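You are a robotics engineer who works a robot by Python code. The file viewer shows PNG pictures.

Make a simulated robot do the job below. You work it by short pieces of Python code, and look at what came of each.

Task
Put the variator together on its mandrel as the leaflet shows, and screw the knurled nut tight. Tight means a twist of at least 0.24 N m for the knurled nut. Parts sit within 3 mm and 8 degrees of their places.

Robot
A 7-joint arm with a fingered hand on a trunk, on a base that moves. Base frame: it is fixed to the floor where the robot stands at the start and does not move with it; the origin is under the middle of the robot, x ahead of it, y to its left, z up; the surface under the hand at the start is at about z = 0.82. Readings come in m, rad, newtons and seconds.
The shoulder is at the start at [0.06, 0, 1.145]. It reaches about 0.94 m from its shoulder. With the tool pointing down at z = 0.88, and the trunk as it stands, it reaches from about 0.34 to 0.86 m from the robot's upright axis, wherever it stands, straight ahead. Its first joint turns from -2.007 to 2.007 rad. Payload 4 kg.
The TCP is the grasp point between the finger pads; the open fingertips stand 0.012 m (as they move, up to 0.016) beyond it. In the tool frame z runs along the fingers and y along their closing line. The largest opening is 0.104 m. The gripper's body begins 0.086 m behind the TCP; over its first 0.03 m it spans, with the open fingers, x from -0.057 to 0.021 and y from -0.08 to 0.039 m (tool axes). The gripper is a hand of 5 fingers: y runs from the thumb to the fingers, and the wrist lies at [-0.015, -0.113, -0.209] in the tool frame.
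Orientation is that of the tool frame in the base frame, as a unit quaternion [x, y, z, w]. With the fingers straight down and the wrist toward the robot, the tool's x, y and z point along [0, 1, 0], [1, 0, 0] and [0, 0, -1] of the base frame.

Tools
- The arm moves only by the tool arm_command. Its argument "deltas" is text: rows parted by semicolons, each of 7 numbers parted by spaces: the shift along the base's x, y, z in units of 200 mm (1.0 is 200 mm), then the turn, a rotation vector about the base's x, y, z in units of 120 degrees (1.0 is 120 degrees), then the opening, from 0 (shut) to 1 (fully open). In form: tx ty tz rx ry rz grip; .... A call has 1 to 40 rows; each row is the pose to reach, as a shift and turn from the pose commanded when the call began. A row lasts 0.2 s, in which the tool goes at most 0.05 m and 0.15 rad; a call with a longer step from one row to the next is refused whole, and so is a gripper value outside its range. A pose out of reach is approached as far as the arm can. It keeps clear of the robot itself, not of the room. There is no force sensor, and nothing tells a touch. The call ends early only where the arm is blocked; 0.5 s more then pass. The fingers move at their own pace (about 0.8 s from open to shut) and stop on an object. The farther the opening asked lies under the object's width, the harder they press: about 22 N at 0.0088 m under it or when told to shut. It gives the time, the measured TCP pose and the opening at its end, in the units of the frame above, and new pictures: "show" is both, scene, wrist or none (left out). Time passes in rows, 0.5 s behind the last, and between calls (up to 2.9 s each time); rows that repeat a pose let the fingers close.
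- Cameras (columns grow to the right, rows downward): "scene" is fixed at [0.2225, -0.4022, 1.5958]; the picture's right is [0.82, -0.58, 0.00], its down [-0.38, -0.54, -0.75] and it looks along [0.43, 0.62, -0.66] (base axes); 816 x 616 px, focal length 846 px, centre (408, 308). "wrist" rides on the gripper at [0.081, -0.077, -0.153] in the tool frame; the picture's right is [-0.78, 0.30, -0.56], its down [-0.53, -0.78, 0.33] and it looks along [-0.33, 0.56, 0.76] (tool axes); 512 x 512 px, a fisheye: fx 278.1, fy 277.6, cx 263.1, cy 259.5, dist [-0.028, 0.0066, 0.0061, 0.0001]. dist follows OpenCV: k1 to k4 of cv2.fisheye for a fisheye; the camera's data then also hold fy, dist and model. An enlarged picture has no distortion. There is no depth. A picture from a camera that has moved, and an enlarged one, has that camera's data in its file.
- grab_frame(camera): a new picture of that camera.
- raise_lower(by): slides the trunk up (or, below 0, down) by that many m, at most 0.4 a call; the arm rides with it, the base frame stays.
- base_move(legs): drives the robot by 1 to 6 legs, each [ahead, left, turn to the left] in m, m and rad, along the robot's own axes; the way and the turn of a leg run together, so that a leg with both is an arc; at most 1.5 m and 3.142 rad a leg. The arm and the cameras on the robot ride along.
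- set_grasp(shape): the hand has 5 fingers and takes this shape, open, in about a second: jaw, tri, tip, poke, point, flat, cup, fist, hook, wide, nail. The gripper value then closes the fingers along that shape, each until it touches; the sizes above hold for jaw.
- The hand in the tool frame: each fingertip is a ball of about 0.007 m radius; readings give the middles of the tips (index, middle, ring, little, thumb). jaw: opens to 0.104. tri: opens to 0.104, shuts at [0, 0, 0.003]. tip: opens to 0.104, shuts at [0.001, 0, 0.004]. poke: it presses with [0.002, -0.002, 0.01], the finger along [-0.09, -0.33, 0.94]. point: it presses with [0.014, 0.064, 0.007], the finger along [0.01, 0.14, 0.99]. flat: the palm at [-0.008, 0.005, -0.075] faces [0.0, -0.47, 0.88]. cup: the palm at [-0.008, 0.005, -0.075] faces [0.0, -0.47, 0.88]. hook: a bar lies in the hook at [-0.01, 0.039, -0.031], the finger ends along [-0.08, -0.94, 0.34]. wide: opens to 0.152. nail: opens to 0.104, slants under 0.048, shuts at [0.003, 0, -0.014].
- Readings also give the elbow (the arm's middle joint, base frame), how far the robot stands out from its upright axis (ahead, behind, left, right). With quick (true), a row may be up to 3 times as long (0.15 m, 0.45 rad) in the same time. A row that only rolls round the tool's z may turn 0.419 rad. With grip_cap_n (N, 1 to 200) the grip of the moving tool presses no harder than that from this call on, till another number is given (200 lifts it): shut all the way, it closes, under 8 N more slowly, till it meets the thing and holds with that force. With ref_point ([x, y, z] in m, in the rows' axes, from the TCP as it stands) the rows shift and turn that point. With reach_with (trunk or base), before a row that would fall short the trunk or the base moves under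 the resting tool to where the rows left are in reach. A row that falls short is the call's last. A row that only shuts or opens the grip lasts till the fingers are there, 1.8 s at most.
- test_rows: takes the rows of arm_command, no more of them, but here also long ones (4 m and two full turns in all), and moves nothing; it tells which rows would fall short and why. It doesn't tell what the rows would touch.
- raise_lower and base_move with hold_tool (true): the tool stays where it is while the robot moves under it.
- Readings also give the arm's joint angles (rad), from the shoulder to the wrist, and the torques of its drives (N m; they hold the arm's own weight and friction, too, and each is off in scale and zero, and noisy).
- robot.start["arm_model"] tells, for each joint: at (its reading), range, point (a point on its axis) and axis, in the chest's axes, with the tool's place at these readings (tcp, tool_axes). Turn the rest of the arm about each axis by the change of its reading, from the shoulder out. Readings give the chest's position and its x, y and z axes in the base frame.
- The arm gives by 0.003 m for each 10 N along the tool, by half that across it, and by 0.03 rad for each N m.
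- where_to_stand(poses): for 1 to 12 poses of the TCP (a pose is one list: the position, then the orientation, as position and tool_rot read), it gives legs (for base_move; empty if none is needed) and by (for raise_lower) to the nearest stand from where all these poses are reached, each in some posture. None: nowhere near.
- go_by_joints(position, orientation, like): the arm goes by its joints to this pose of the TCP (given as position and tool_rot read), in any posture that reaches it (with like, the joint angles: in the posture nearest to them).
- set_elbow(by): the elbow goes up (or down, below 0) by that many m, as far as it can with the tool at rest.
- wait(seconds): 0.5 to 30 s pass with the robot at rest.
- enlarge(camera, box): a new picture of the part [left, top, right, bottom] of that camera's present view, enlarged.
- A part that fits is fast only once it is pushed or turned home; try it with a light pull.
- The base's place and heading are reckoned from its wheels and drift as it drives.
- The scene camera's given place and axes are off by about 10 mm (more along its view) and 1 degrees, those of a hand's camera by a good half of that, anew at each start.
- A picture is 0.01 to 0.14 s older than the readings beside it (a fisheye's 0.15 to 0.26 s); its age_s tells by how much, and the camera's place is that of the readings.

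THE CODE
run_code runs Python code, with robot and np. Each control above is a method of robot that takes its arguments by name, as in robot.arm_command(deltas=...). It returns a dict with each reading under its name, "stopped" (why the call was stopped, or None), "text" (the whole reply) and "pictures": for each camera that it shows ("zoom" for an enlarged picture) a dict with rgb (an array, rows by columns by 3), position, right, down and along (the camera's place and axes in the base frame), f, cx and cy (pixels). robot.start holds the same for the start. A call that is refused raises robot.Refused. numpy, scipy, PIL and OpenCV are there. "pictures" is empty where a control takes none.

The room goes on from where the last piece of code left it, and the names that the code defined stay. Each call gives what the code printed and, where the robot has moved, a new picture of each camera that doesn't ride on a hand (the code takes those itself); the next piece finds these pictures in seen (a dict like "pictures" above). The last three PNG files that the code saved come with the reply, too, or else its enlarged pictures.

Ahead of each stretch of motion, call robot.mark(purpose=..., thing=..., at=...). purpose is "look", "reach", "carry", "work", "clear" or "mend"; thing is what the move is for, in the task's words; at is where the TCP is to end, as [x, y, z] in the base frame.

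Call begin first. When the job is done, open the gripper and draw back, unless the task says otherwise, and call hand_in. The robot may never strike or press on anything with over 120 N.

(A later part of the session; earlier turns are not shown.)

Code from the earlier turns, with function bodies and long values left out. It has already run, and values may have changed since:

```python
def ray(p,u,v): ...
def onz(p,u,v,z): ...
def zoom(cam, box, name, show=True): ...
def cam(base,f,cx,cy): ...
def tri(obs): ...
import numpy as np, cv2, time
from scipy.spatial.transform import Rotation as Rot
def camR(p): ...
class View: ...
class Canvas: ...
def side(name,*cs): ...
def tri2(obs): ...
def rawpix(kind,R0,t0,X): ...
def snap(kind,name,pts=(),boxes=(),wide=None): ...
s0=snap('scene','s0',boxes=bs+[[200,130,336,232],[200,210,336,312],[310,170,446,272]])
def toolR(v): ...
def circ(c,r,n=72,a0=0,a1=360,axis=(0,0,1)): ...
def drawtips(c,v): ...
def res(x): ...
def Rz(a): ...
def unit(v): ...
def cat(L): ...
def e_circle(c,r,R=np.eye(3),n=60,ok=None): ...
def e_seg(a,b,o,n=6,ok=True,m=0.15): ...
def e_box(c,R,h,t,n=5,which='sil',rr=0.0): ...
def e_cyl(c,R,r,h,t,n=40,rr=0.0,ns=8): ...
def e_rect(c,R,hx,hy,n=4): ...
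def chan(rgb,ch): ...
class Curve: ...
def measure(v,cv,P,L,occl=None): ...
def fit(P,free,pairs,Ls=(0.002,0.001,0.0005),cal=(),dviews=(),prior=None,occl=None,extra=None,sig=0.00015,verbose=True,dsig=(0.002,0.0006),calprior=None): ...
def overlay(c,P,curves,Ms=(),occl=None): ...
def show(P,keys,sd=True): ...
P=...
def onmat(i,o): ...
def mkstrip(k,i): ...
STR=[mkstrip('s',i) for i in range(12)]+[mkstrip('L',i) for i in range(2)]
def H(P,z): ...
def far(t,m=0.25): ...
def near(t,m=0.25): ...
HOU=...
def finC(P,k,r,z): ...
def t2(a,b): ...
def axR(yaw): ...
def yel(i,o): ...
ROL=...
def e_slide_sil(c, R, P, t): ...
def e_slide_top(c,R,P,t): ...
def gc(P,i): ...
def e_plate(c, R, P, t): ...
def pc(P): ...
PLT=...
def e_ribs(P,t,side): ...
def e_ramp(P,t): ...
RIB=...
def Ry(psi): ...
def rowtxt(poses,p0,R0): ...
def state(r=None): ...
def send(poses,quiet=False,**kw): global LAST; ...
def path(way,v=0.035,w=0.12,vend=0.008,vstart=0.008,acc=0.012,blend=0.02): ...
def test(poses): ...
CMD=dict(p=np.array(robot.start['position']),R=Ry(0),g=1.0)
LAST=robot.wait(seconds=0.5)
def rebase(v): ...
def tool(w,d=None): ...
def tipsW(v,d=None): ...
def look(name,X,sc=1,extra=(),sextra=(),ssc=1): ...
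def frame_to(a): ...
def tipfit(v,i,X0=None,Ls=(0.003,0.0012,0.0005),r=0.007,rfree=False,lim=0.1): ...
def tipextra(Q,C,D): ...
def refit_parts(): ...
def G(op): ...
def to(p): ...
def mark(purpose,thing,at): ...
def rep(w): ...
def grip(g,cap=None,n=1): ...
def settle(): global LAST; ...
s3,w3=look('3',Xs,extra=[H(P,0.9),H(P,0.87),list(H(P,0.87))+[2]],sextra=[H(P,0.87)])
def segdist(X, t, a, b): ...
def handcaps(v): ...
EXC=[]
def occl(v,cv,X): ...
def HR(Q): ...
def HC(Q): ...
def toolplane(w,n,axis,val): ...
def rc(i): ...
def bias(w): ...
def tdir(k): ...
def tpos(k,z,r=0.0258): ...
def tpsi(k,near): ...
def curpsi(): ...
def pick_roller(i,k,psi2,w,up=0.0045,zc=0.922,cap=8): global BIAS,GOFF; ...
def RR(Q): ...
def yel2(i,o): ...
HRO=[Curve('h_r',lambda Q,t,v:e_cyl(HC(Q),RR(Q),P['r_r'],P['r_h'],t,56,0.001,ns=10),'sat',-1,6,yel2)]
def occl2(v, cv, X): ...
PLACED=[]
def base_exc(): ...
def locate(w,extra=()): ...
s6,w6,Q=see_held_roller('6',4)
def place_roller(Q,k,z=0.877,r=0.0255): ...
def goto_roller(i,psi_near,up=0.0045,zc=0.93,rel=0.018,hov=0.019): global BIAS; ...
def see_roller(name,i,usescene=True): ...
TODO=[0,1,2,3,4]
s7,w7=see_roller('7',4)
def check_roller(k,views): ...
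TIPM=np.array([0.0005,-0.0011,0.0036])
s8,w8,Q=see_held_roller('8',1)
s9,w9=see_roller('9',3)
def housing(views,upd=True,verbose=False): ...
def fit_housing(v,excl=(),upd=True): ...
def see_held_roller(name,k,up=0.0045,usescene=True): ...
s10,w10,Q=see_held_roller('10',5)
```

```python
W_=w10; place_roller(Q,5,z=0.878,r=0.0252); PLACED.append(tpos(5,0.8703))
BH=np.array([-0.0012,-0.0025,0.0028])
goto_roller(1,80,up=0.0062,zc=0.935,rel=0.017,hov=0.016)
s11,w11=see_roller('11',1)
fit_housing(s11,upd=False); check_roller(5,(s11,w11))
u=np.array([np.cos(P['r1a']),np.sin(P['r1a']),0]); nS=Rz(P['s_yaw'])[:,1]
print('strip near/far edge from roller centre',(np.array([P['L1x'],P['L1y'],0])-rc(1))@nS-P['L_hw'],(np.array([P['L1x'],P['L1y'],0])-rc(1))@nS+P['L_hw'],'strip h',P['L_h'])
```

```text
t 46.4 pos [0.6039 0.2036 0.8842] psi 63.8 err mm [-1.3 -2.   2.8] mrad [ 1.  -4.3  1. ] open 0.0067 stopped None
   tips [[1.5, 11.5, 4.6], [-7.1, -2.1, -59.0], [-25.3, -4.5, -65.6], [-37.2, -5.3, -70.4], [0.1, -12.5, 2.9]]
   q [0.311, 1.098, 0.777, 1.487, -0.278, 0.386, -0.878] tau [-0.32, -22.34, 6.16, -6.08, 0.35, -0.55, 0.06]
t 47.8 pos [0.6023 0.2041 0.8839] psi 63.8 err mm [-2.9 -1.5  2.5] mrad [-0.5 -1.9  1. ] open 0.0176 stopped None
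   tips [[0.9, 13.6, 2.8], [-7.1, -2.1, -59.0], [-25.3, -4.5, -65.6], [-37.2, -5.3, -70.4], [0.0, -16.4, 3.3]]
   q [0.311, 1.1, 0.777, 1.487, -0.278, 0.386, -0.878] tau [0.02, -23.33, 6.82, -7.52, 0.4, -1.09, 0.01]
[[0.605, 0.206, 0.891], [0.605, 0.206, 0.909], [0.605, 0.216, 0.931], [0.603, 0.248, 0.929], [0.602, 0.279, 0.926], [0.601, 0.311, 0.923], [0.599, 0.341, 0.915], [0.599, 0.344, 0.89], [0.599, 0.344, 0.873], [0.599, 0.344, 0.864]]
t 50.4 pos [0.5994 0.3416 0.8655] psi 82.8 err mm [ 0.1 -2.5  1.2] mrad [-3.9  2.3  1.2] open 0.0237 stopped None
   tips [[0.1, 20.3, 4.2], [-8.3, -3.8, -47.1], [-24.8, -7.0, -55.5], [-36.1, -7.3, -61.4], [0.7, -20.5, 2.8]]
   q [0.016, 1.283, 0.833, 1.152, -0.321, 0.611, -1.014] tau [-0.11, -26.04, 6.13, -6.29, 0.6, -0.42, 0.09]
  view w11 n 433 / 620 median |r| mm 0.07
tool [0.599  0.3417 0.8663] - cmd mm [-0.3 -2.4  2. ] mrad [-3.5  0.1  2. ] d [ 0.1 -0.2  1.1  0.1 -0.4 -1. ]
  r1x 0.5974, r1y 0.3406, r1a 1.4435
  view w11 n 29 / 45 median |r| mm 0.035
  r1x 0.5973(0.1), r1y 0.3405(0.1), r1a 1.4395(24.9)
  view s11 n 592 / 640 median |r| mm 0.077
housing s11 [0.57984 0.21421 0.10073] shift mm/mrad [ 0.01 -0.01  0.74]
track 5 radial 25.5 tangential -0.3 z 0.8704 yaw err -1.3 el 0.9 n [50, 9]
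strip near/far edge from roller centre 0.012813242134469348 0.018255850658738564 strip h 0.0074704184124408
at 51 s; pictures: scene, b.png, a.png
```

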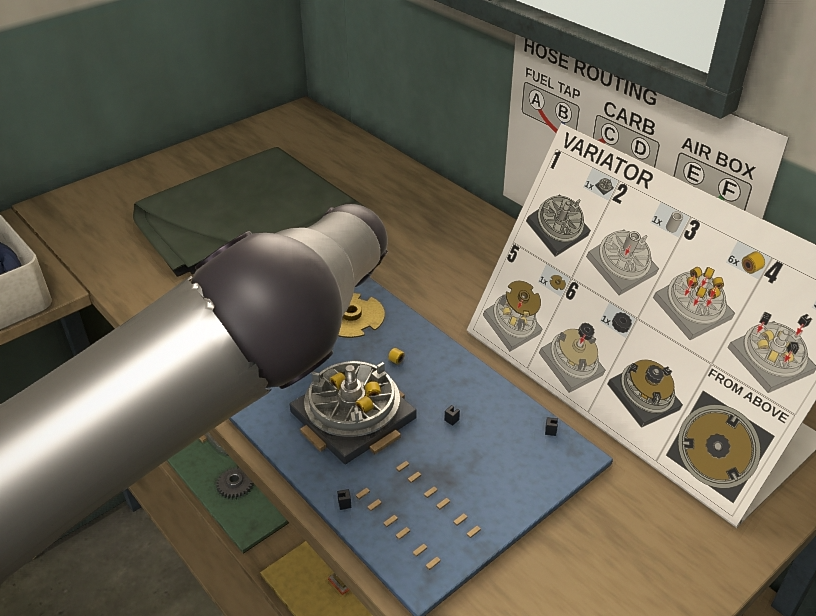

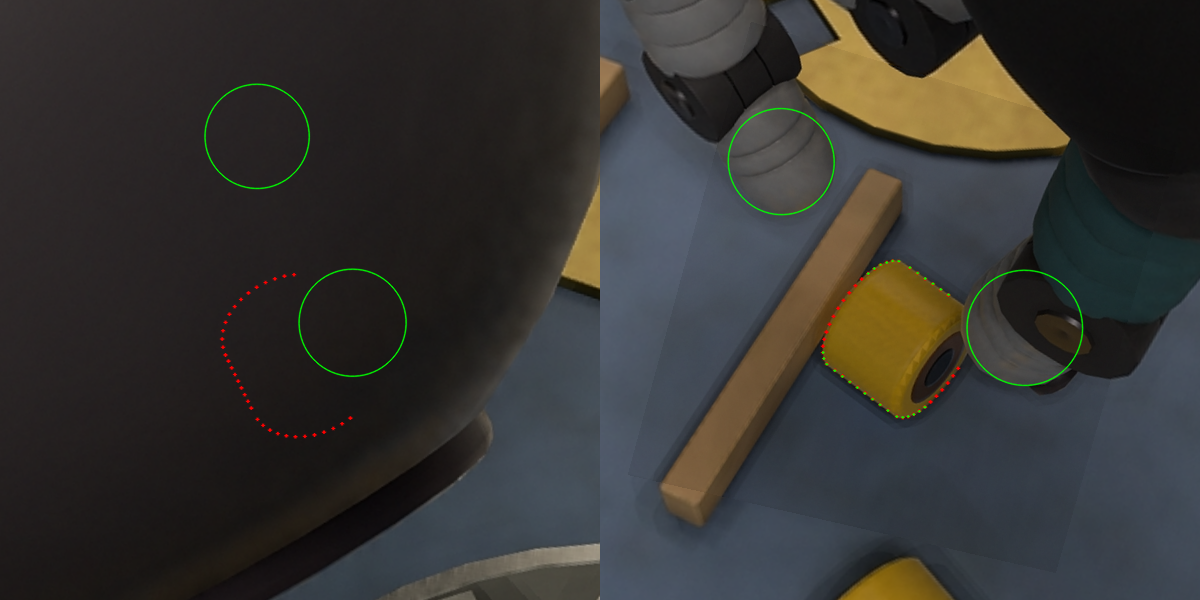

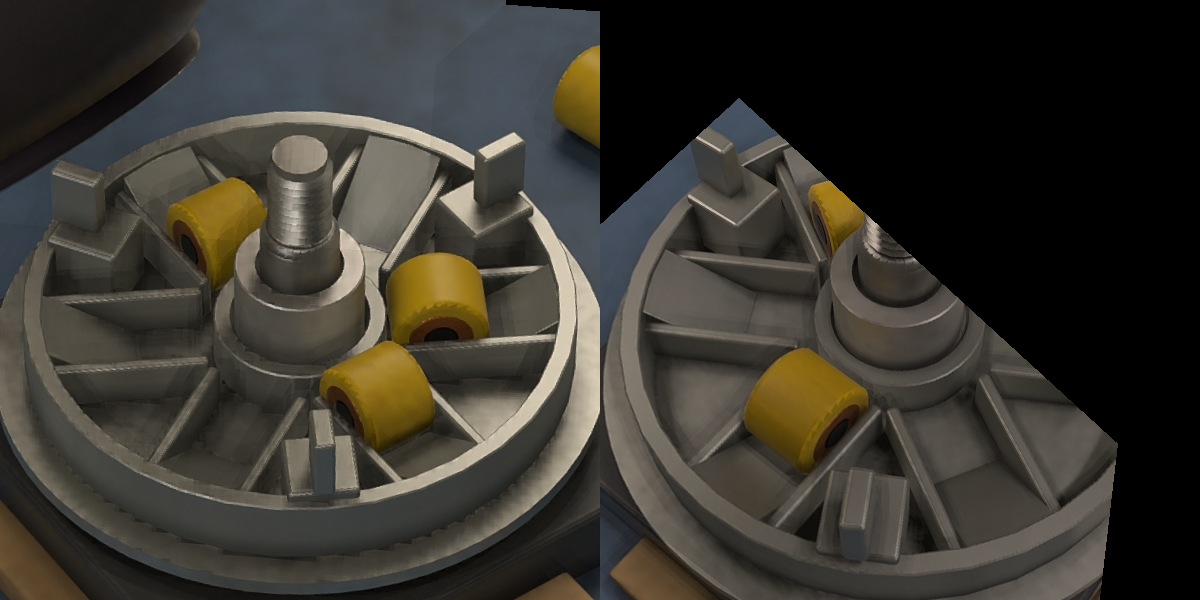

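```python
pick_roller(1,2,tpsi(2,65),w11,up=0.0062,zc=0.922); TODO.remove(1)
s12,w12,Q=see_held_roller('12',2,up=0.0062)
```

```text
t 53.2 pos [0.5972 0.3439 0.8508] psi 82.8 err mm [-1.  -0.   1.7] mrad [-2.   0.1  5.3] open 0.0146 stopped None
   tips [[0.3, 16.8, 4.4], [-8.4, -3.0, -53.2], [-25.7, -7.4, -59.6], [-35.7, -7.0, -67.5], [0.0, -8.7, 2.3]]
   q [0.014, 1.311, 0.827, 1.15, -0.326, 0.588, -1.028] tau [1.48, -25.89, 5.01, -4.62, 0.39, 0.24, 0.01]
[[0.598, 0.344, 0.859], [0.598, 0.344, 0.877], [0.598, 0.344, 0.903], [0.59, 0.32, 0.916], [0.58, 0.289, 0.917], [0.569, 0.26, 0.918], [0.561, 0.236, 0.917], [0.558, 0.228, 0.904], [0.558, 0.228, 0.895]]
t 55.6 pos [0.5576 0.2254 0.898 ] psi 66.0 err mm [-0.8 -2.7  3. ] mrad [0.4 2.  4.5] open 0.0114 stopped None
   tips [[1.2, 15.0, 4.5], [-7.3, -2.7, -54.7], [-25.2, -4.9, -62.2], [-37.4, -7.3, -68.4], [-0.6, -10.3, 3.0]]
   q [0.309, 1.019, 0.798, 1.635, -0.298, 0.321, -0.819] tau [0.08, -20.89, 5.91, -5.51, 0.35, -0.58, 0.09]
  view w12 n 265 / 295 median |r| mm 0.088
tool [0.5577 0.2257 0.8973] - cmd mm [-0.7 -2.4  2.3] mrad [-0.6  0.8  2. ] d [-1.2  0.2  4.8 -0.6  0.3 -0.3]
  view w12 n 42 / 53 median |r| mm 0.071
  cx 0.5583(0.6), cy 0.2275(0.2), cz 0.8890(1.0), ya 1.1997(31.7), el 0.1260(46.7)
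radial 25.1 tangential -3.3 z 0.8890 yaw err 3.0 el 7.2 in tool [0.2 1.9 8.3]
at 56 s; pictures: scene, b.png
```

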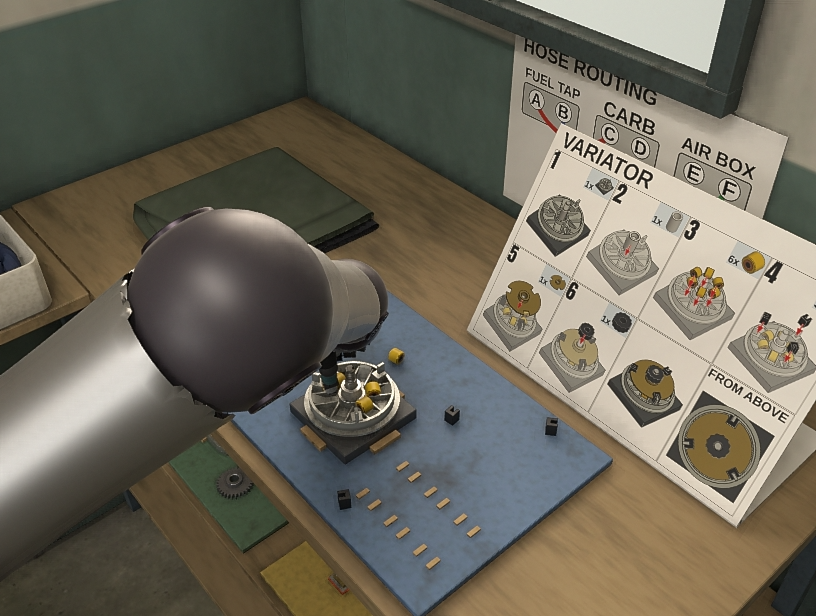

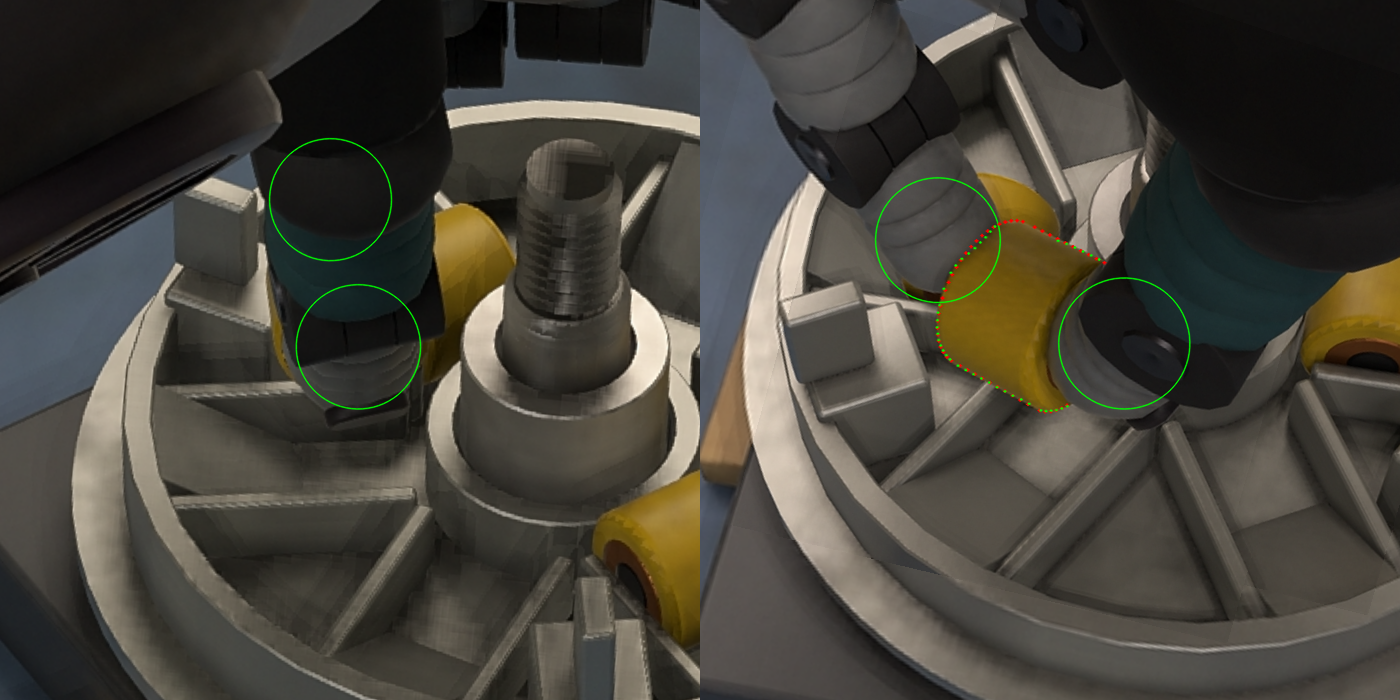

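```python
def occl3(v,cv,X):
    if v.kind=='scene': return (X-HC(Q))@v.pose()[0][:,0]>0
    return occl2(v,cv,X)
M2=fit(Q,list(Q),[(v,cv) for v in (s12,w12) for cv in HRO],Ls=(0.0012,0.0005),occl=occl3,prior=dict(cx=(None,.002),cy=(None,.002),cz=(None,.002),ya=(None,.1),el=(None,.1))); show(Q,list(Q))
p,R=tool(w12); k=2; d=HC(Q)-H(P,0); td=tdir(k); print('radial %.1f tangential %.1f z %.4f yaw err %.1f el %.1f'%(d@td*1e3,d@np.cross([0,0,1],td)*1e3,Q['cz'],np.degrees(Q['ya'])-tpsi(k,np.degrees(Q['ya'])),np.degrees(Q['el'])),'in tool',(R.T@(HC(Q)-p)*1e3).round(1))
side('b.png',*[overlay(Canvas(v,HC(Q),0.018,600,gamma=0.7),Q,HRO,M2,occl3) for v in (s12,w12)])
fit_housing(s12,upd=False)
```

```text
view s12 n 8 / 38 median |r| mm 0.025
  view w12 n 43 / 53 median |r| mm 0.048
  cx 0.5587(0.2), cy 0.2277(0.1), cz 0.8883(0.4), ya 1.1887(26.9), el 0.1777(45.4)
radial 24.8 tangential -3.6 z 0.8883 yaw err 2.4 el 10.2 in tool [-0.1  2.2  9. ]
  view s12 n 449 / 493 median |r| mm 0.078
housing s12 [0.57985 0.2142  0.10099] shift mm/mrad [ 0.01 -0.01  0.99]
at 56 s; pictures: b.png
```

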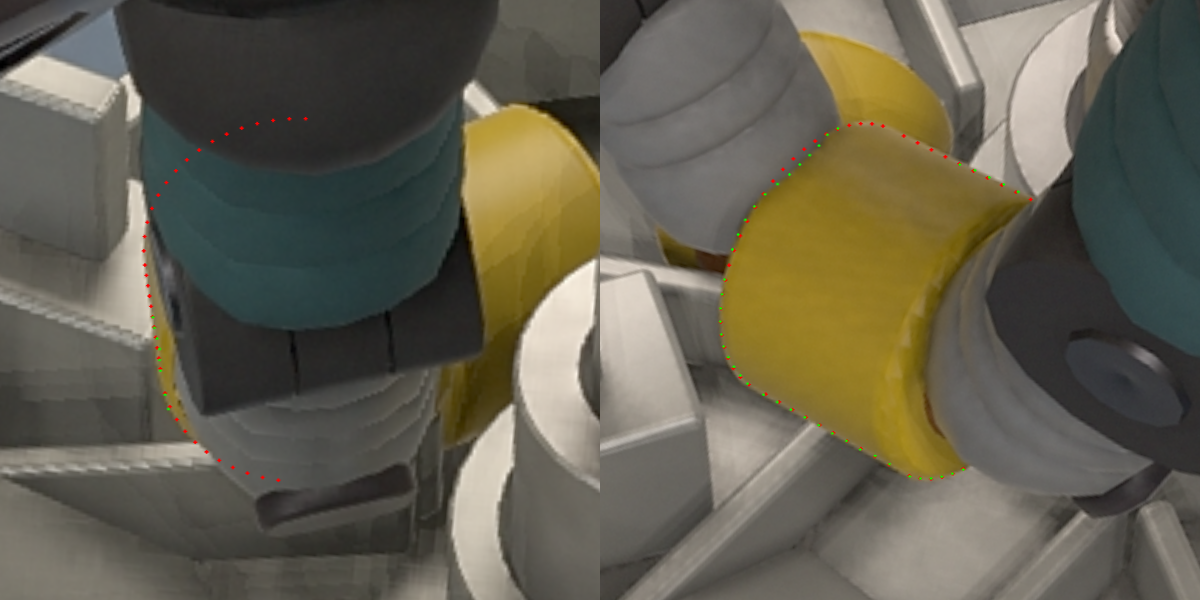

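```python
def place_roller(Q,k,z=0.877,r=0.0255,level=0.0,toff=0.0):
    c=HC(Q); dpsi=np.radians(tpsi(k,np.degrees(Q['ya'])))-Q['ya']
    D=Rz(dpsi)@Rot.from_rotvec(-level*Q['el']*Rz(Q['ya'])[:,1]).as_matrix()
    tcp=tool(W_)[0]; goal=tpos(k,z,r)+toff*Rz(Q['ya'])[:,0]; newtcp=goal+D@(tcp-c); d=newtcp-tcp; p0=CMD['p'].copy(); R0=CMD['R'].copy(); R=D@R0
    mark('carry','roller',newtcp)
    if level:
        Rh=Rot.from_rotvec(0.55*Rot.from_matrix(D).as_rotvec()).as_matrix()@R0
        rows=[(p0+[d[0]*.55,d[1]*.55,d[2]*0.1],Rh,0),(p0+[d[0],d[1],d[2]*0.3],R,0),(p0+[d[0],d[1],d[2]*0.55],R,0),(p0+[d[0],d[1],d[2]*0.8],R,0),(p0+d,R,0)]
    else: rows=[(p0+[d[0],d[1],d[2]*0.3],R,0),(p0+[d[0],d[1],d[2]*0.72],R,0),(p0+d,R,0)]
    send(rows,quiet=False)
W_=w12; Q12=dict(Q); place_roller(Q,2,z=0.8755,r=0.0254,level=0.9,toff=0.0003); settle()
X=tpos(2,0.8755); s13,w13=look('13',X,extra=[list(H(P,0.87))+[2.0]])
locate(w13,[(X,X,0.014)]); Q=dict(cx=X[0],cy=X[1],cz=X[2],ya=np.radians(tpsi(2,65)),el=0.)
M2=fit(Q,list(Q),[(v,cv) for v in (s13,w13) for cv in HRO],Ls=(0.0015,0.0005),occl=occl3,prior=dict(cx=(None,.002),cy=(None,.002),cz=(None,.001),ya=(None,.1),el=(None,.1))); show(Q,list(Q))
d=HC(Q)-H(P,0); print('radial %.1f tangential %.1f z %.4f yaw err %.1f el %.1f'%(d@td*1e3,d@np.cross([0,0,1],td)*1e3,Q['cz'],np.degrees(Q['ya'])-tpsi(k,np.degrees(Q['ya'])),np.degrees(Q['el'])))
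side('b.png',*[overlay(Canvas(v,X,0.03,600,gamma=0.8),Q,HRO,M2,occl3) for v in (s13,w13)])
```

```text
t 57.5 pos [0.5552 0.2229 0.8851] psi 63.4 err mm [-0.6 -1.3  3.3] mrad [0.2 4.3 1.7] open 0.0114 stopped None
   tips [[1.2, 15.0, 4.5], [-7.3, -2.7, -54.7], [-25.2, -4.9, -62.2], [-37.4, -7.3, -68.4], [-0.6, -10.3, 3.0]]
   q [0.459, 1.141, 0.904, 1.721, -0.318, 0.154, -0.915] tau [0.1, -20.46, 7.05, -4.01, 0.32, -0.61, 0.07]
  view w13 n 155 / 175 median |r| mm 0.095
tool [0.5554 0.2224 0.8839] - cmd mm [-0.4 -1.8  2.1] mrad [1.7 4.3 2.1] d [ 1.5  0.5 -0.2  0.  -0.4 -0.6]
  view w13 n 49 / 53 median |r| mm 0.055
  cx 0.5568(0.5), cy 0.2255(0.3), cz 0.8756(0.6), ya 1.1495(27.9), el 0.0322(44.2)
radial 25.6 tangential -0.8 z 0.8756 yaw err 0.1 el 1.8
at 58 s; pictures: scene, b.png
```

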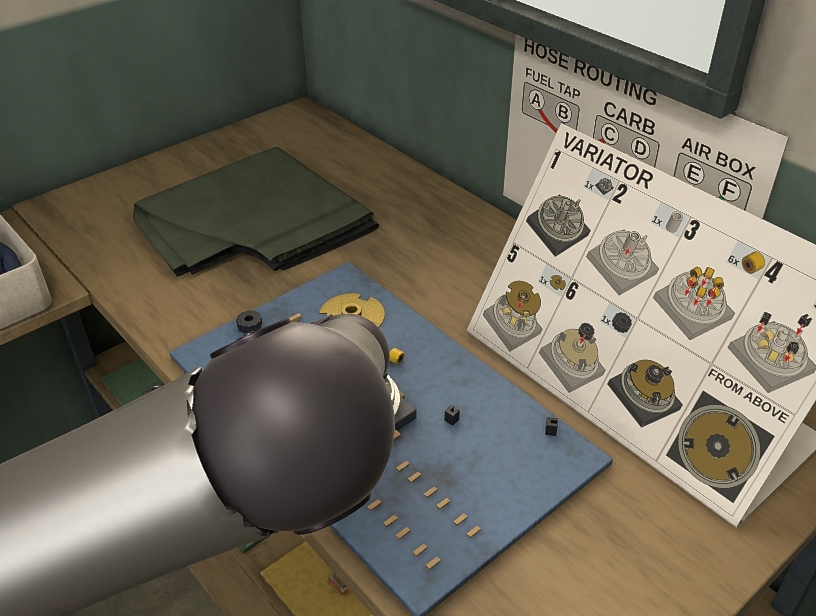

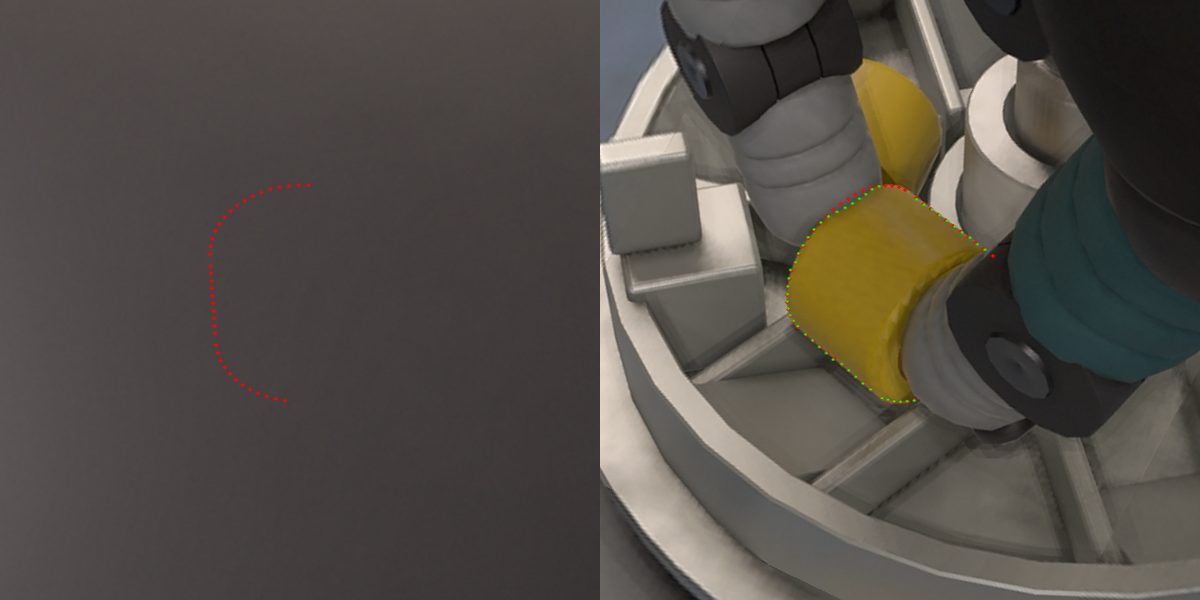

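```python
PLACED.append(tpos(2,0.8703))
goto_roller(0,70,zc=0.925,rel=0.021)
s14,w14=see_roller('14',0)
fit_housing(s14,upd=False); check_roller(2,(s14,w14))
```

```text
t 59.4 pos [0.5551 0.223  0.8854] psi 63.4 err mm [-0.7 -1.2  3.6] mrad [0.2 4.3 1.7] open 0.0203 stopped None
   tips [[0.6, 16.7, 4.3], [-7.8, -2.9, -51.4], [-25.0, -7.2, -58.4], [-36.7, -9.0, -65.2], [-0.2, -17.7, 3.1]]
   q [0.457, 1.14, 0.904, 1.721, -0.316, 0.155, -0.913] tau [0.23, -21.0, 6.57, -3.33, 0.28, -0.35, 0.05]
[[0.556, 0.224, 0.891], [0.556, 0.224, 0.91], [0.557, 0.245, 0.92], [0.559, 0.277, 0.916], [0.561, 0.308, 0.911], [0.562, 0.32, 0.892], [0.562, 0.32, 0.874], [0.562, 0.32, 0.866]]
t 61.6 pos [0.5627 0.3176 0.8691] psi 71.7 err mm [ 0.5 -2.7  3.5] mrad [ 0.3  2.  -3.1] open 0.0252 stopped None
   tips [[0.7, 19.8, 3.9], [-9.1, -3.3, -47.4], [-24.7, -7.1, -55.9], [-35.8, -8.3, -62.7], [0.5, -21.2, 3.2]]
   q [0.065, 1.134, 0.744, 1.445, -0.319, 0.342, -0.784] tau [-0.3, -23.47, 5.84, -5.87, 0.39, -0.57, 0.05]
  view w14 n 327 / 476 median |r| mm 0.065
tool [0.5635 0.3178 0.8682] - cmd mm [ 1.3 -2.6  2.6] mrad [-0.7  1.8 -4.8] d [ 0.3  0.9 -0.4  0.6 -0.6 -0.4]
  r0x 0.5602, r0y 0.3170, r0a 1.2544
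  view s14 n 26 / 26 median |r| mm 0.03
  view w14 n 40 / 48 median |r| mm 0.023
  r0x 0.5602(0.1), r0y 0.3169(0.1), r0a 1.2529(15.3)
  view s14 n 565 / 618 median |r| mm 0.071
housing s14 [0.57985 0.21421 0.10051] shift mm/mrad [ 0.02 -0.01  0.51]
track 2 radial 25.8 tangential 0.3 z 0.8704 yaw err -0.1 el -2.3 n [51, 41]
at 62 s; pictures: scene, b.png, a.png
```

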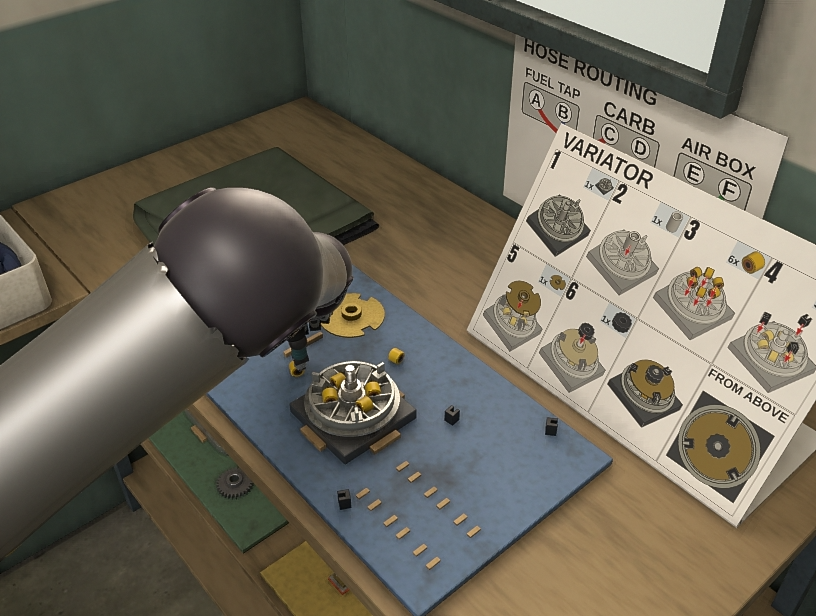

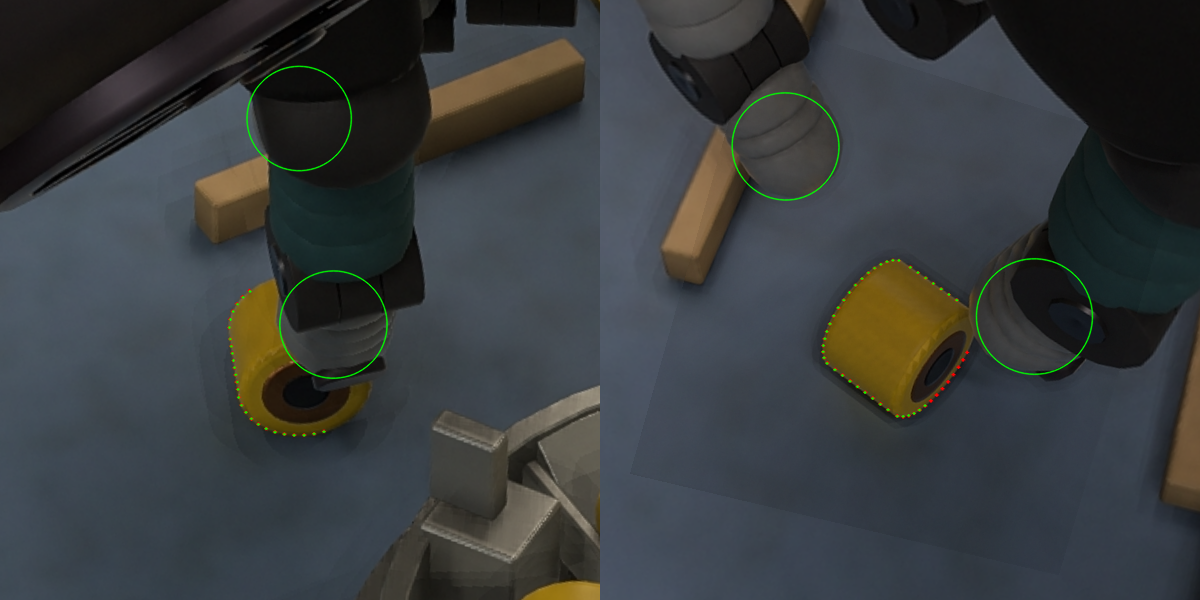

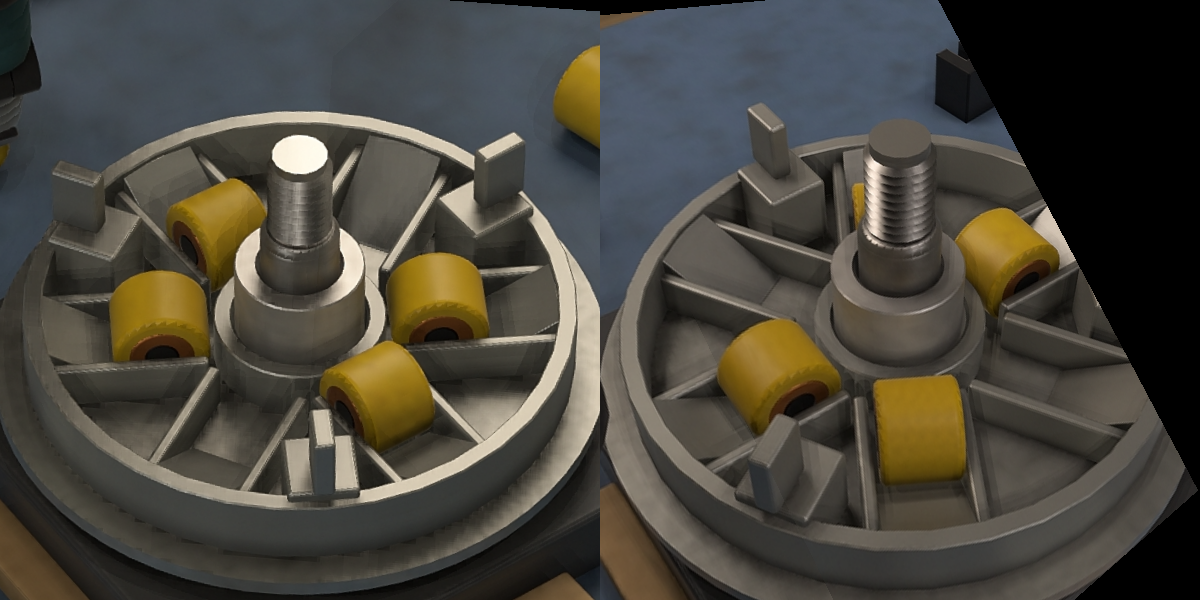

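```python
w14.cmd=(w14.cmd[0]+[0.0008,0,0],w14.cmd[1])
pick_roller(0,3,tpsi(3,-54),w14,up=0.0048,zc=0.934); TODO.remove(0)
s15,w15,Q=see_held_roller('15',3)
```

```text
t 64.2 pos [0.5589 0.319  0.8507] psi 71.7 err mm [-1.6 -1.4  3.5] mrad [ 0.3  2.  -1.6] open 0.0106 stopped None
   tips [[2.4, 8.8, 3.9], [-8.5, -4.1, -50.0], [-24.7, -7.9, -57.9], [-36.2, -7.7, -65.2], [0.7, -14.8, 1.8]]
   q [0.056, 1.168, 0.73, 1.445, -0.328, 0.311, -0.791] tau [0.08, -24.02, 6.37, -5.32, 0.38, -0.57, 0.06]
[[0.561, 0.32, 0.858], [0.561, 0.32, 0.879], [0.561, 0.32, 0.909], [0.56, 0.316, 0.927], [0.56, 0.309, 0.928], [0.56, 0.303, 0.928], [0.56, 0.296, 0.928], [0.56, 0.29, 0.928], [0.56, 0.283, 0.928], [0.56, 0.277, 0.929], [0.56, 0.271, 0.929], [0.56, 0.264, 0.929], [0.56, 0.258, 0.929], [0.56, 0.251, 0.93], [0.56, 0.245, 0.93], [0.56, 0.238, 0.93], [0.56, 0.232, 0.93], [0.56, 0.225, 0.93], [0.56, 0.219, 0.931], [0.56, 0.212, 0.931], [0.56, 0.206, 0.931], [0.56, 0.201, 0.923], [0.56, 0.2, 0.903], [0.56, 0.2, 0.894]]
t 69.7 pos [0.5594 0.1988 0.8958] psi -54.3 err mm [-0.9 -1.7  2.2] mrad [1.3 2.5 0.3] open 0.0102 stopped None
   tips [[1.5, 8.8, 3.8], [-9.5, -2.9, -57.9], [-25.0, -3.9, -66.3], [-37.2, -5.3, -70.7], [0.1, -15.3, 2.1]]
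   q [-1.246, 1.241, -1.079, 1.527, 0.497, 0.785, 1.251] tau [0.21, -22.29, -8.23, -3.62, -0.54, -0.19, 0.04]
  view w15 n 465 / 531 median |r| mm 0.113
tool [0.5595 0.199  0.8961] - cmd mm [-0.8 -1.5  2.5] mrad [-0.1  3.4  0.6] d [-0.2  0.8 -1.2 -0.1 -0.1  0.2]
  view w15 n 53 / 55 median |r| mm 0.048
  cx 0.5585(0.1), cy 0.2009(0.5), cz 0.8870(0.8), ya -0.9115(22.4), el 0.0023(27.3)
radial 25.1 tangential -1.7 z 0.8870 yaw err 2.0 el 0.1 in tool [ 0.3 -2.2  9.1]
at 70 s; pictures: scene, b.png
```

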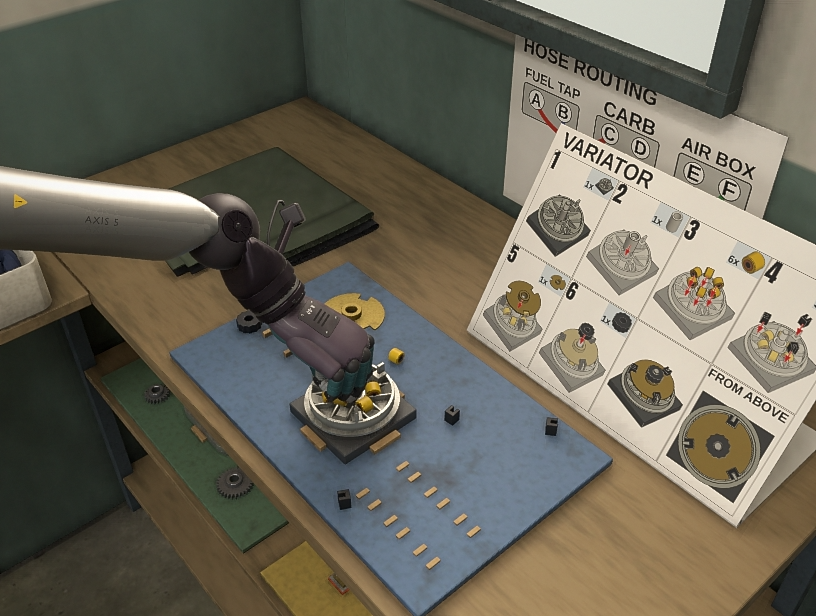

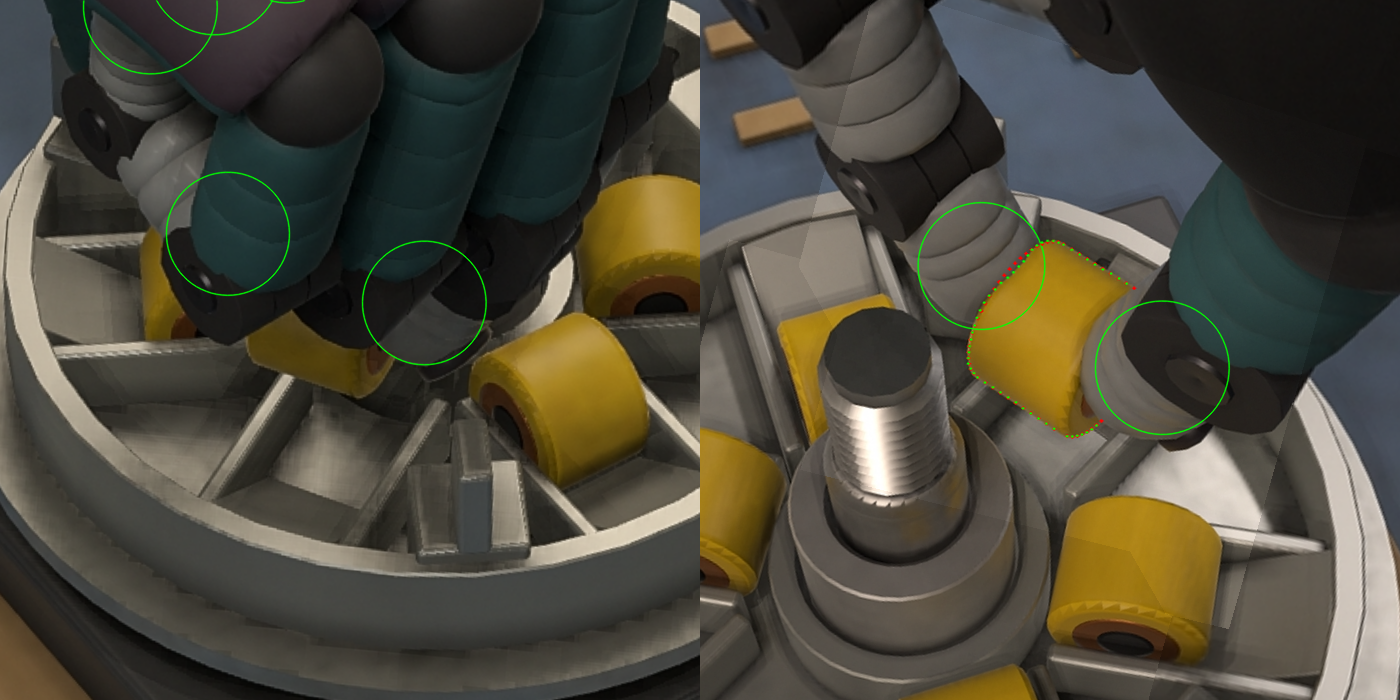

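```python
def occl4(v,cv,X):
    if v.kind=='scene': return (X-HC(Q))@v.pose()[0][:,1]<0.002
    return occl2(v,cv,X)
def refine(s,w,k,oc):
    M2=fit(Q,list(Q),[(v,cv) for v in (s,w) for cv in HRO],Ls=(0.0012,0.0005),occl=oc,prior=dict(cx=(None,.002),cy=(None,.002),cz=(None,.002),ya=(None,.1),el=(None,.1))); show(Q,list(Q))
    p,R=tool(w); d=HC(Q)-H(P,0); td=tdir(k); print('radial %.1f tangential %.1f z %.4f yaw err %.1f el %.1f'%(d@td*1e3,d@np.cross([0,0,1],td)*1e3,Q['cz'],np.degrees(Q['ya'])-tpsi(k,np.degrees(Q['ya'])),np.degrees(Q['el'])),'in tool',(R.T@(HC(Q)-p)*1e3).round(1))
old=HC(Q).copy(); refine(s15,w15,3,occl4); assert np.linalg.norm(HC(Q)-old)<0.002
W_=w15; place_roller(Q,3,z=0.8765,r=0.0253); PLACED.append(tpos(3,0.8703))
goto_roller(2,-70,zc=0.944,rel=0.018)
s16,w16=see_roller('16',2)
fit_housing(s16,upd=False); check_roller(3,(s16,w16))
```

```text
view s15 n 28 / 33 median |r| mm 0.07
  view w15 n 51 / 55 median |r| mm 0.045
  cx 0.5586(0.1), cy 0.2010(0.1), cz 0.8872(0.1), ya -0.9085(15.4), el 0.0067(16.7)
radial 25.0 tangential -1.7 z 0.8872 yaw err 2.2 el 0.4 in tool [ 0.4 -2.2  8.9]
t 71.1 pos [0.5585 0.198  0.8868] psi -56.3 err mm [-2.5 -0.8  3.9] mrad [0.8 4.4 3.6] open 0.0102 stopped None
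   tips [[1.5, 8.8, 3.8], [-9.5, -2.9, -57.9], [-25.0, -3.9, -66.3], [-37.2, -5.3, -70.7], [0.1, -15.3, 2.1]]
   q [-1.236, 1.269, -1.073, 1.508, 0.506, 0.803, 1.286] tau [-0.43, -21.56, -7.89, -2.44, -0.41, -0.28, 0.12]
t 72.0 pos [0.5584 0.1983 0.8869] psi -56.2 err mm [-2.6 -0.5  4. ] mrad [0.8 4.4 5.5] open 0.0152 stopped None
   tips [[1.5, 11.4, 4.1], [-9.5, -2.9, -57.9], [-25.0, -3.9, -66.3], [-37.2, -5.3, -70.7], [0.9, -18.3, 3.0]]
   q [-1.236, 1.269, -1.073, 1.508, 0.506, 0.801, 1.286] tau [0.72, -22.23, -8.4, -2.45, -0.62, -0.03, 0.0]
[[0.561, 0.199, 0.893], [0.561, 0.199, 0.912], [0.566, 0.202, 0.938], [0.594, 0.217, 0.938], [0.623, 0.233, 0.935], [0.652, 0.249, 0.932], [0.677, 0.262, 0.92], [0.677, 0.263, 0.893], [0.677, 0.263, 0.875], [0.677, 0.263, 0.866]]
t 74.5 pos [0.6757 0.2612 0.8669] psi -72.4 err mm [-1.6 -1.3  1.3] mrad [-4.  -0.6 -0.1] open 0.0258 stopped None
   tips [[0.1, 20.4, 3.4], [-7.7, -4.4, -46.9], [-25.2, -7.2, -55.8], [-36.5, -7.7, -62.8], [0.3, -19.5, 2.5]]
   q [-0.808, 1.543, -1.084, 0.538, 0.475, 1.408, 1.719] tau [-0.56, -29.57, -4.19, -3.78, -0.7, 0.18, 0.1]
  view w16 n 55 / 211 median |r| mm 0.041
tool [0.6768 0.2603 0.8683] - cmd mm [-0.4 -2.3  2.7] mrad [-3.2  1.5 -0.8] d [-0.1 -0.1 -0.4  0.7 -0.5  1.4]
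  r2x 0.6762, r2y 0.2612, r2a 1.8782
  view s16 n 38 / 43 median |r| mm 0.022
  view w16 n 38 / 44 median |r| mm 0.029
  r2x 0.6762(0.1), r2y 0.2613(0.1), r2a 1.8790(14.7)
  view s16 n 540 / 585 median |r| mm 0.079
housing s16 [0.57982 0.21418 0.10039] shift mm/mrad [-0.01 -0.04  0.39]
track 3 radial 25.3 tangential -0.4 z 0.8705 yaw err 2.1 el -0.2 n [39]
at 75 s; pictures: scene, b.png, a.png
```

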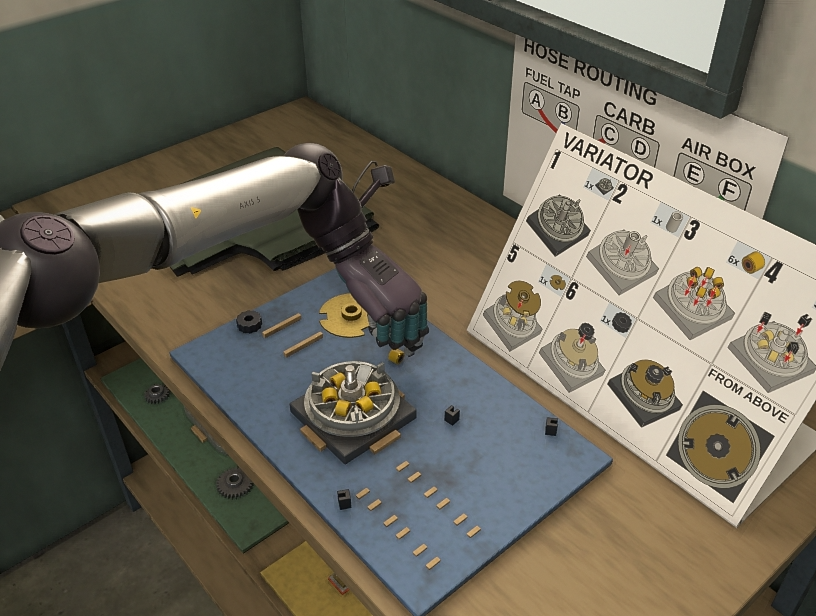

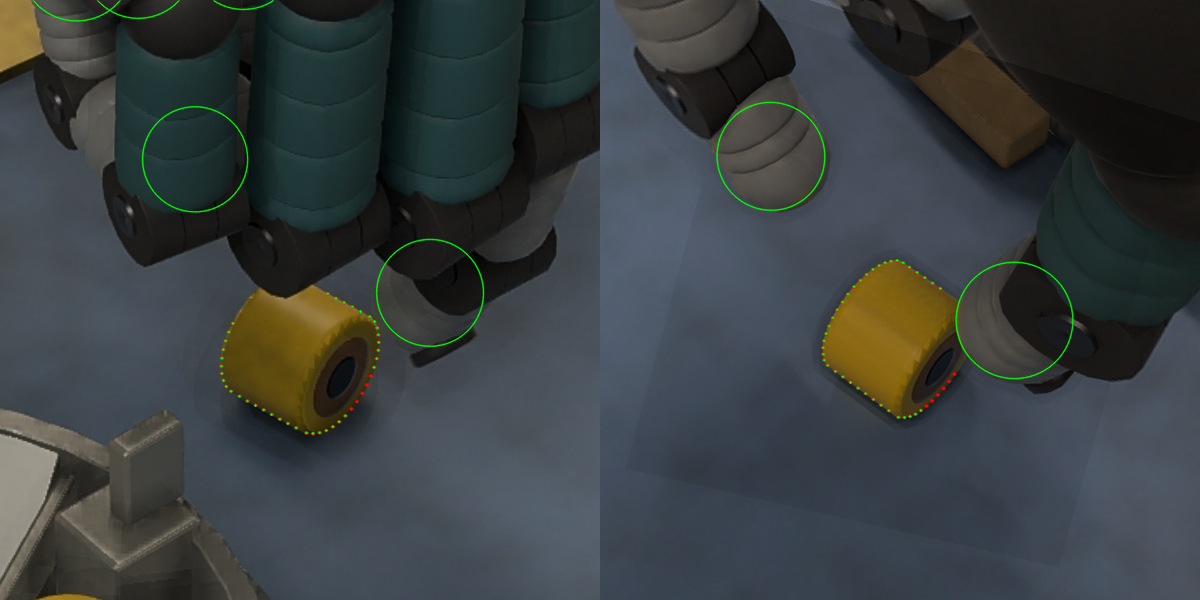

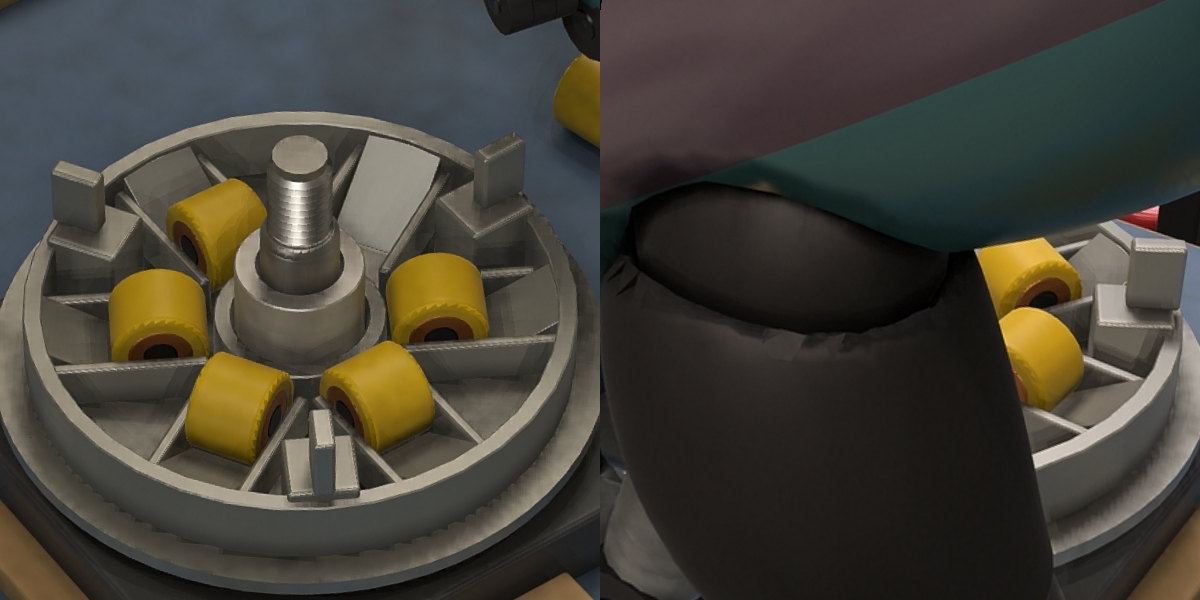

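```python
def toolplane2(v,n,axis,val):
    w=v if v.kind=='wrist' else v.w; p,R=tool(w); t,d=v.rays(n); a=R.T@(t-p); b=R.T@d; return a+b*(val-a[axis])/b[axis]
c=Canvas(s16,rc(2)+[0,0,0.01],0.04,600)
for xs in (-0.047,-0.051,-0.055): print('little PIP cap',toolplane2(s16,c.n((123,213)),0,xs).round(4),'DIP cap',toolplane2(s16,c.n((55,97)),0,xs+0.004).round(4))
c7=Canvas(s7,np.array([0.7089,0.2266,0.8513]),0.04,600)
for xs in (-0.047,-0.051,-0.055): print('s7 little PIP cap',toolplane2(s7,c7.n((478,226)),0,xs).round(4),'DIP cap',toolplane2(s7,c7.n((320,180)),0,xs+0.004).round(4))
R=Ry(-72.4); gp=rc(2)+[0,0,0.0048]-R@TIPM
print('fin0 outer top in tool at grasp',(R.T@(finC(P,0,0.05,P['fin_z'])-gp)).round(4))
```

```text
little PIP cap [-0.047   0.008  -0.0374] DIP cap [-0.043  -0.0062 -0.0461]
little PIP cap [-0.051   0.0114 -0.0422] DIP cap [-0.047  -0.0027 -0.0508]
little PIP cap [-0.055   0.0148 -0.047 ] DIP cap [-0.051   0.0007 -0.0556]
s7 little PIP cap [-0.047   0.0141 -0.0399] DIP cap [-0.043  -0.0052 -0.0465]
s7 little PIP cap [-0.051   0.0134 -0.0438] DIP cap [-0.047  -0.0058 -0.0503]
s7 little PIP cap [-0.055   0.0127 -0.0476] DIP cap [-0.051  -0.0064 -0.054 ]
fin0 outer top in tool at grasp [-0.0567  0.0249 -0.0392]
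at 75 s; pictures: none, as the robot has not moved
```

```python
w16.cmd=(w16.cmd[0]+[0.0003,0,0.0005],w16.cmd[1])
BH=np.array([-0.001,-0.002,0.0026])
pick_roller(2,0,tpsi(0,-54),w16,up=0.0048,zc=0.922); TODO.remove(2)
s17,w17,Q=see_held_roller('17',0)
```

```text
t 77.5 pos [0.6754 0.2595 0.8503] psi -72.4 err mm [-1.4 -2.8  2.8] mrad [-2.3  1.7 -1. ] open 0.011 stopped None
   tips [[1.9, 9.8, 4.0], [-7.9, -4.6, -52.6], [-24.8, -6.8, -60.1], [-35.6, -7.7, -66.5], [-0.3, -13.9, 2.7]]
   q [-0.801, 1.571, -1.075, 0.522, 0.475, 1.395, 1.737] tau [-0.1, -30.17, -4.8, -4.14, -0.77, 0.2, 0.02]
[[0.677, 0.262, 0.857], [0.677, 0.262, 0.876], [0.677, 0.262, 0.903], [0.656, 0.253, 0.917], [0.629, 0.242, 0.918], [0.608, 0.233, 0.918], [0.602, 0.23, 0.903], [0.602, 0.23, 0.894]]
t 79.6 pos [0.5999 0.2284 0.8961] psi -54.3 err mm [-2.1 -1.7  2.3] mrad [-0.6  1.9  0.3] open 0.0109 stopped None
   tips [[1.9, 9.8, 4.0], [-7.7, -3.1, -57.8], [-25.3, -4.5, -64.3], [-36.5, -5.2, -69.8], [1.4, -15.4, 2.3]]
   q [-1.157, 1.311, -1.08, 1.302, 0.49, 0.897, 1.299] tau [-0.57, -24.05, -7.71, -3.39, -0.44, -0.22, 0.07]
  view w17 n 209 / 237 median |r| mm 0.104
tool [0.602  0.2283 0.895 ] - cmd mm [-0.  -1.8  1.2] mrad [-1.7  0.1 -1.8] d [-1.2 -1.1 -1.5  0.9 -0.2 -0.9]
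  view w17 n 47 / 55 median |r| mm 0.053
  cx 0.6018(0.2), cy 0.2307(0.6), cz 0.8865(0.9), ya -0.9036(24.3), el 0.0164(29.4)
radial 27.4 tangential 0.6 z 0.8865 yaw err 2.5 el 0.9 in tool [ 1.2 -2.2  8.5]
at 80 s; pictures: scene, b.png
```

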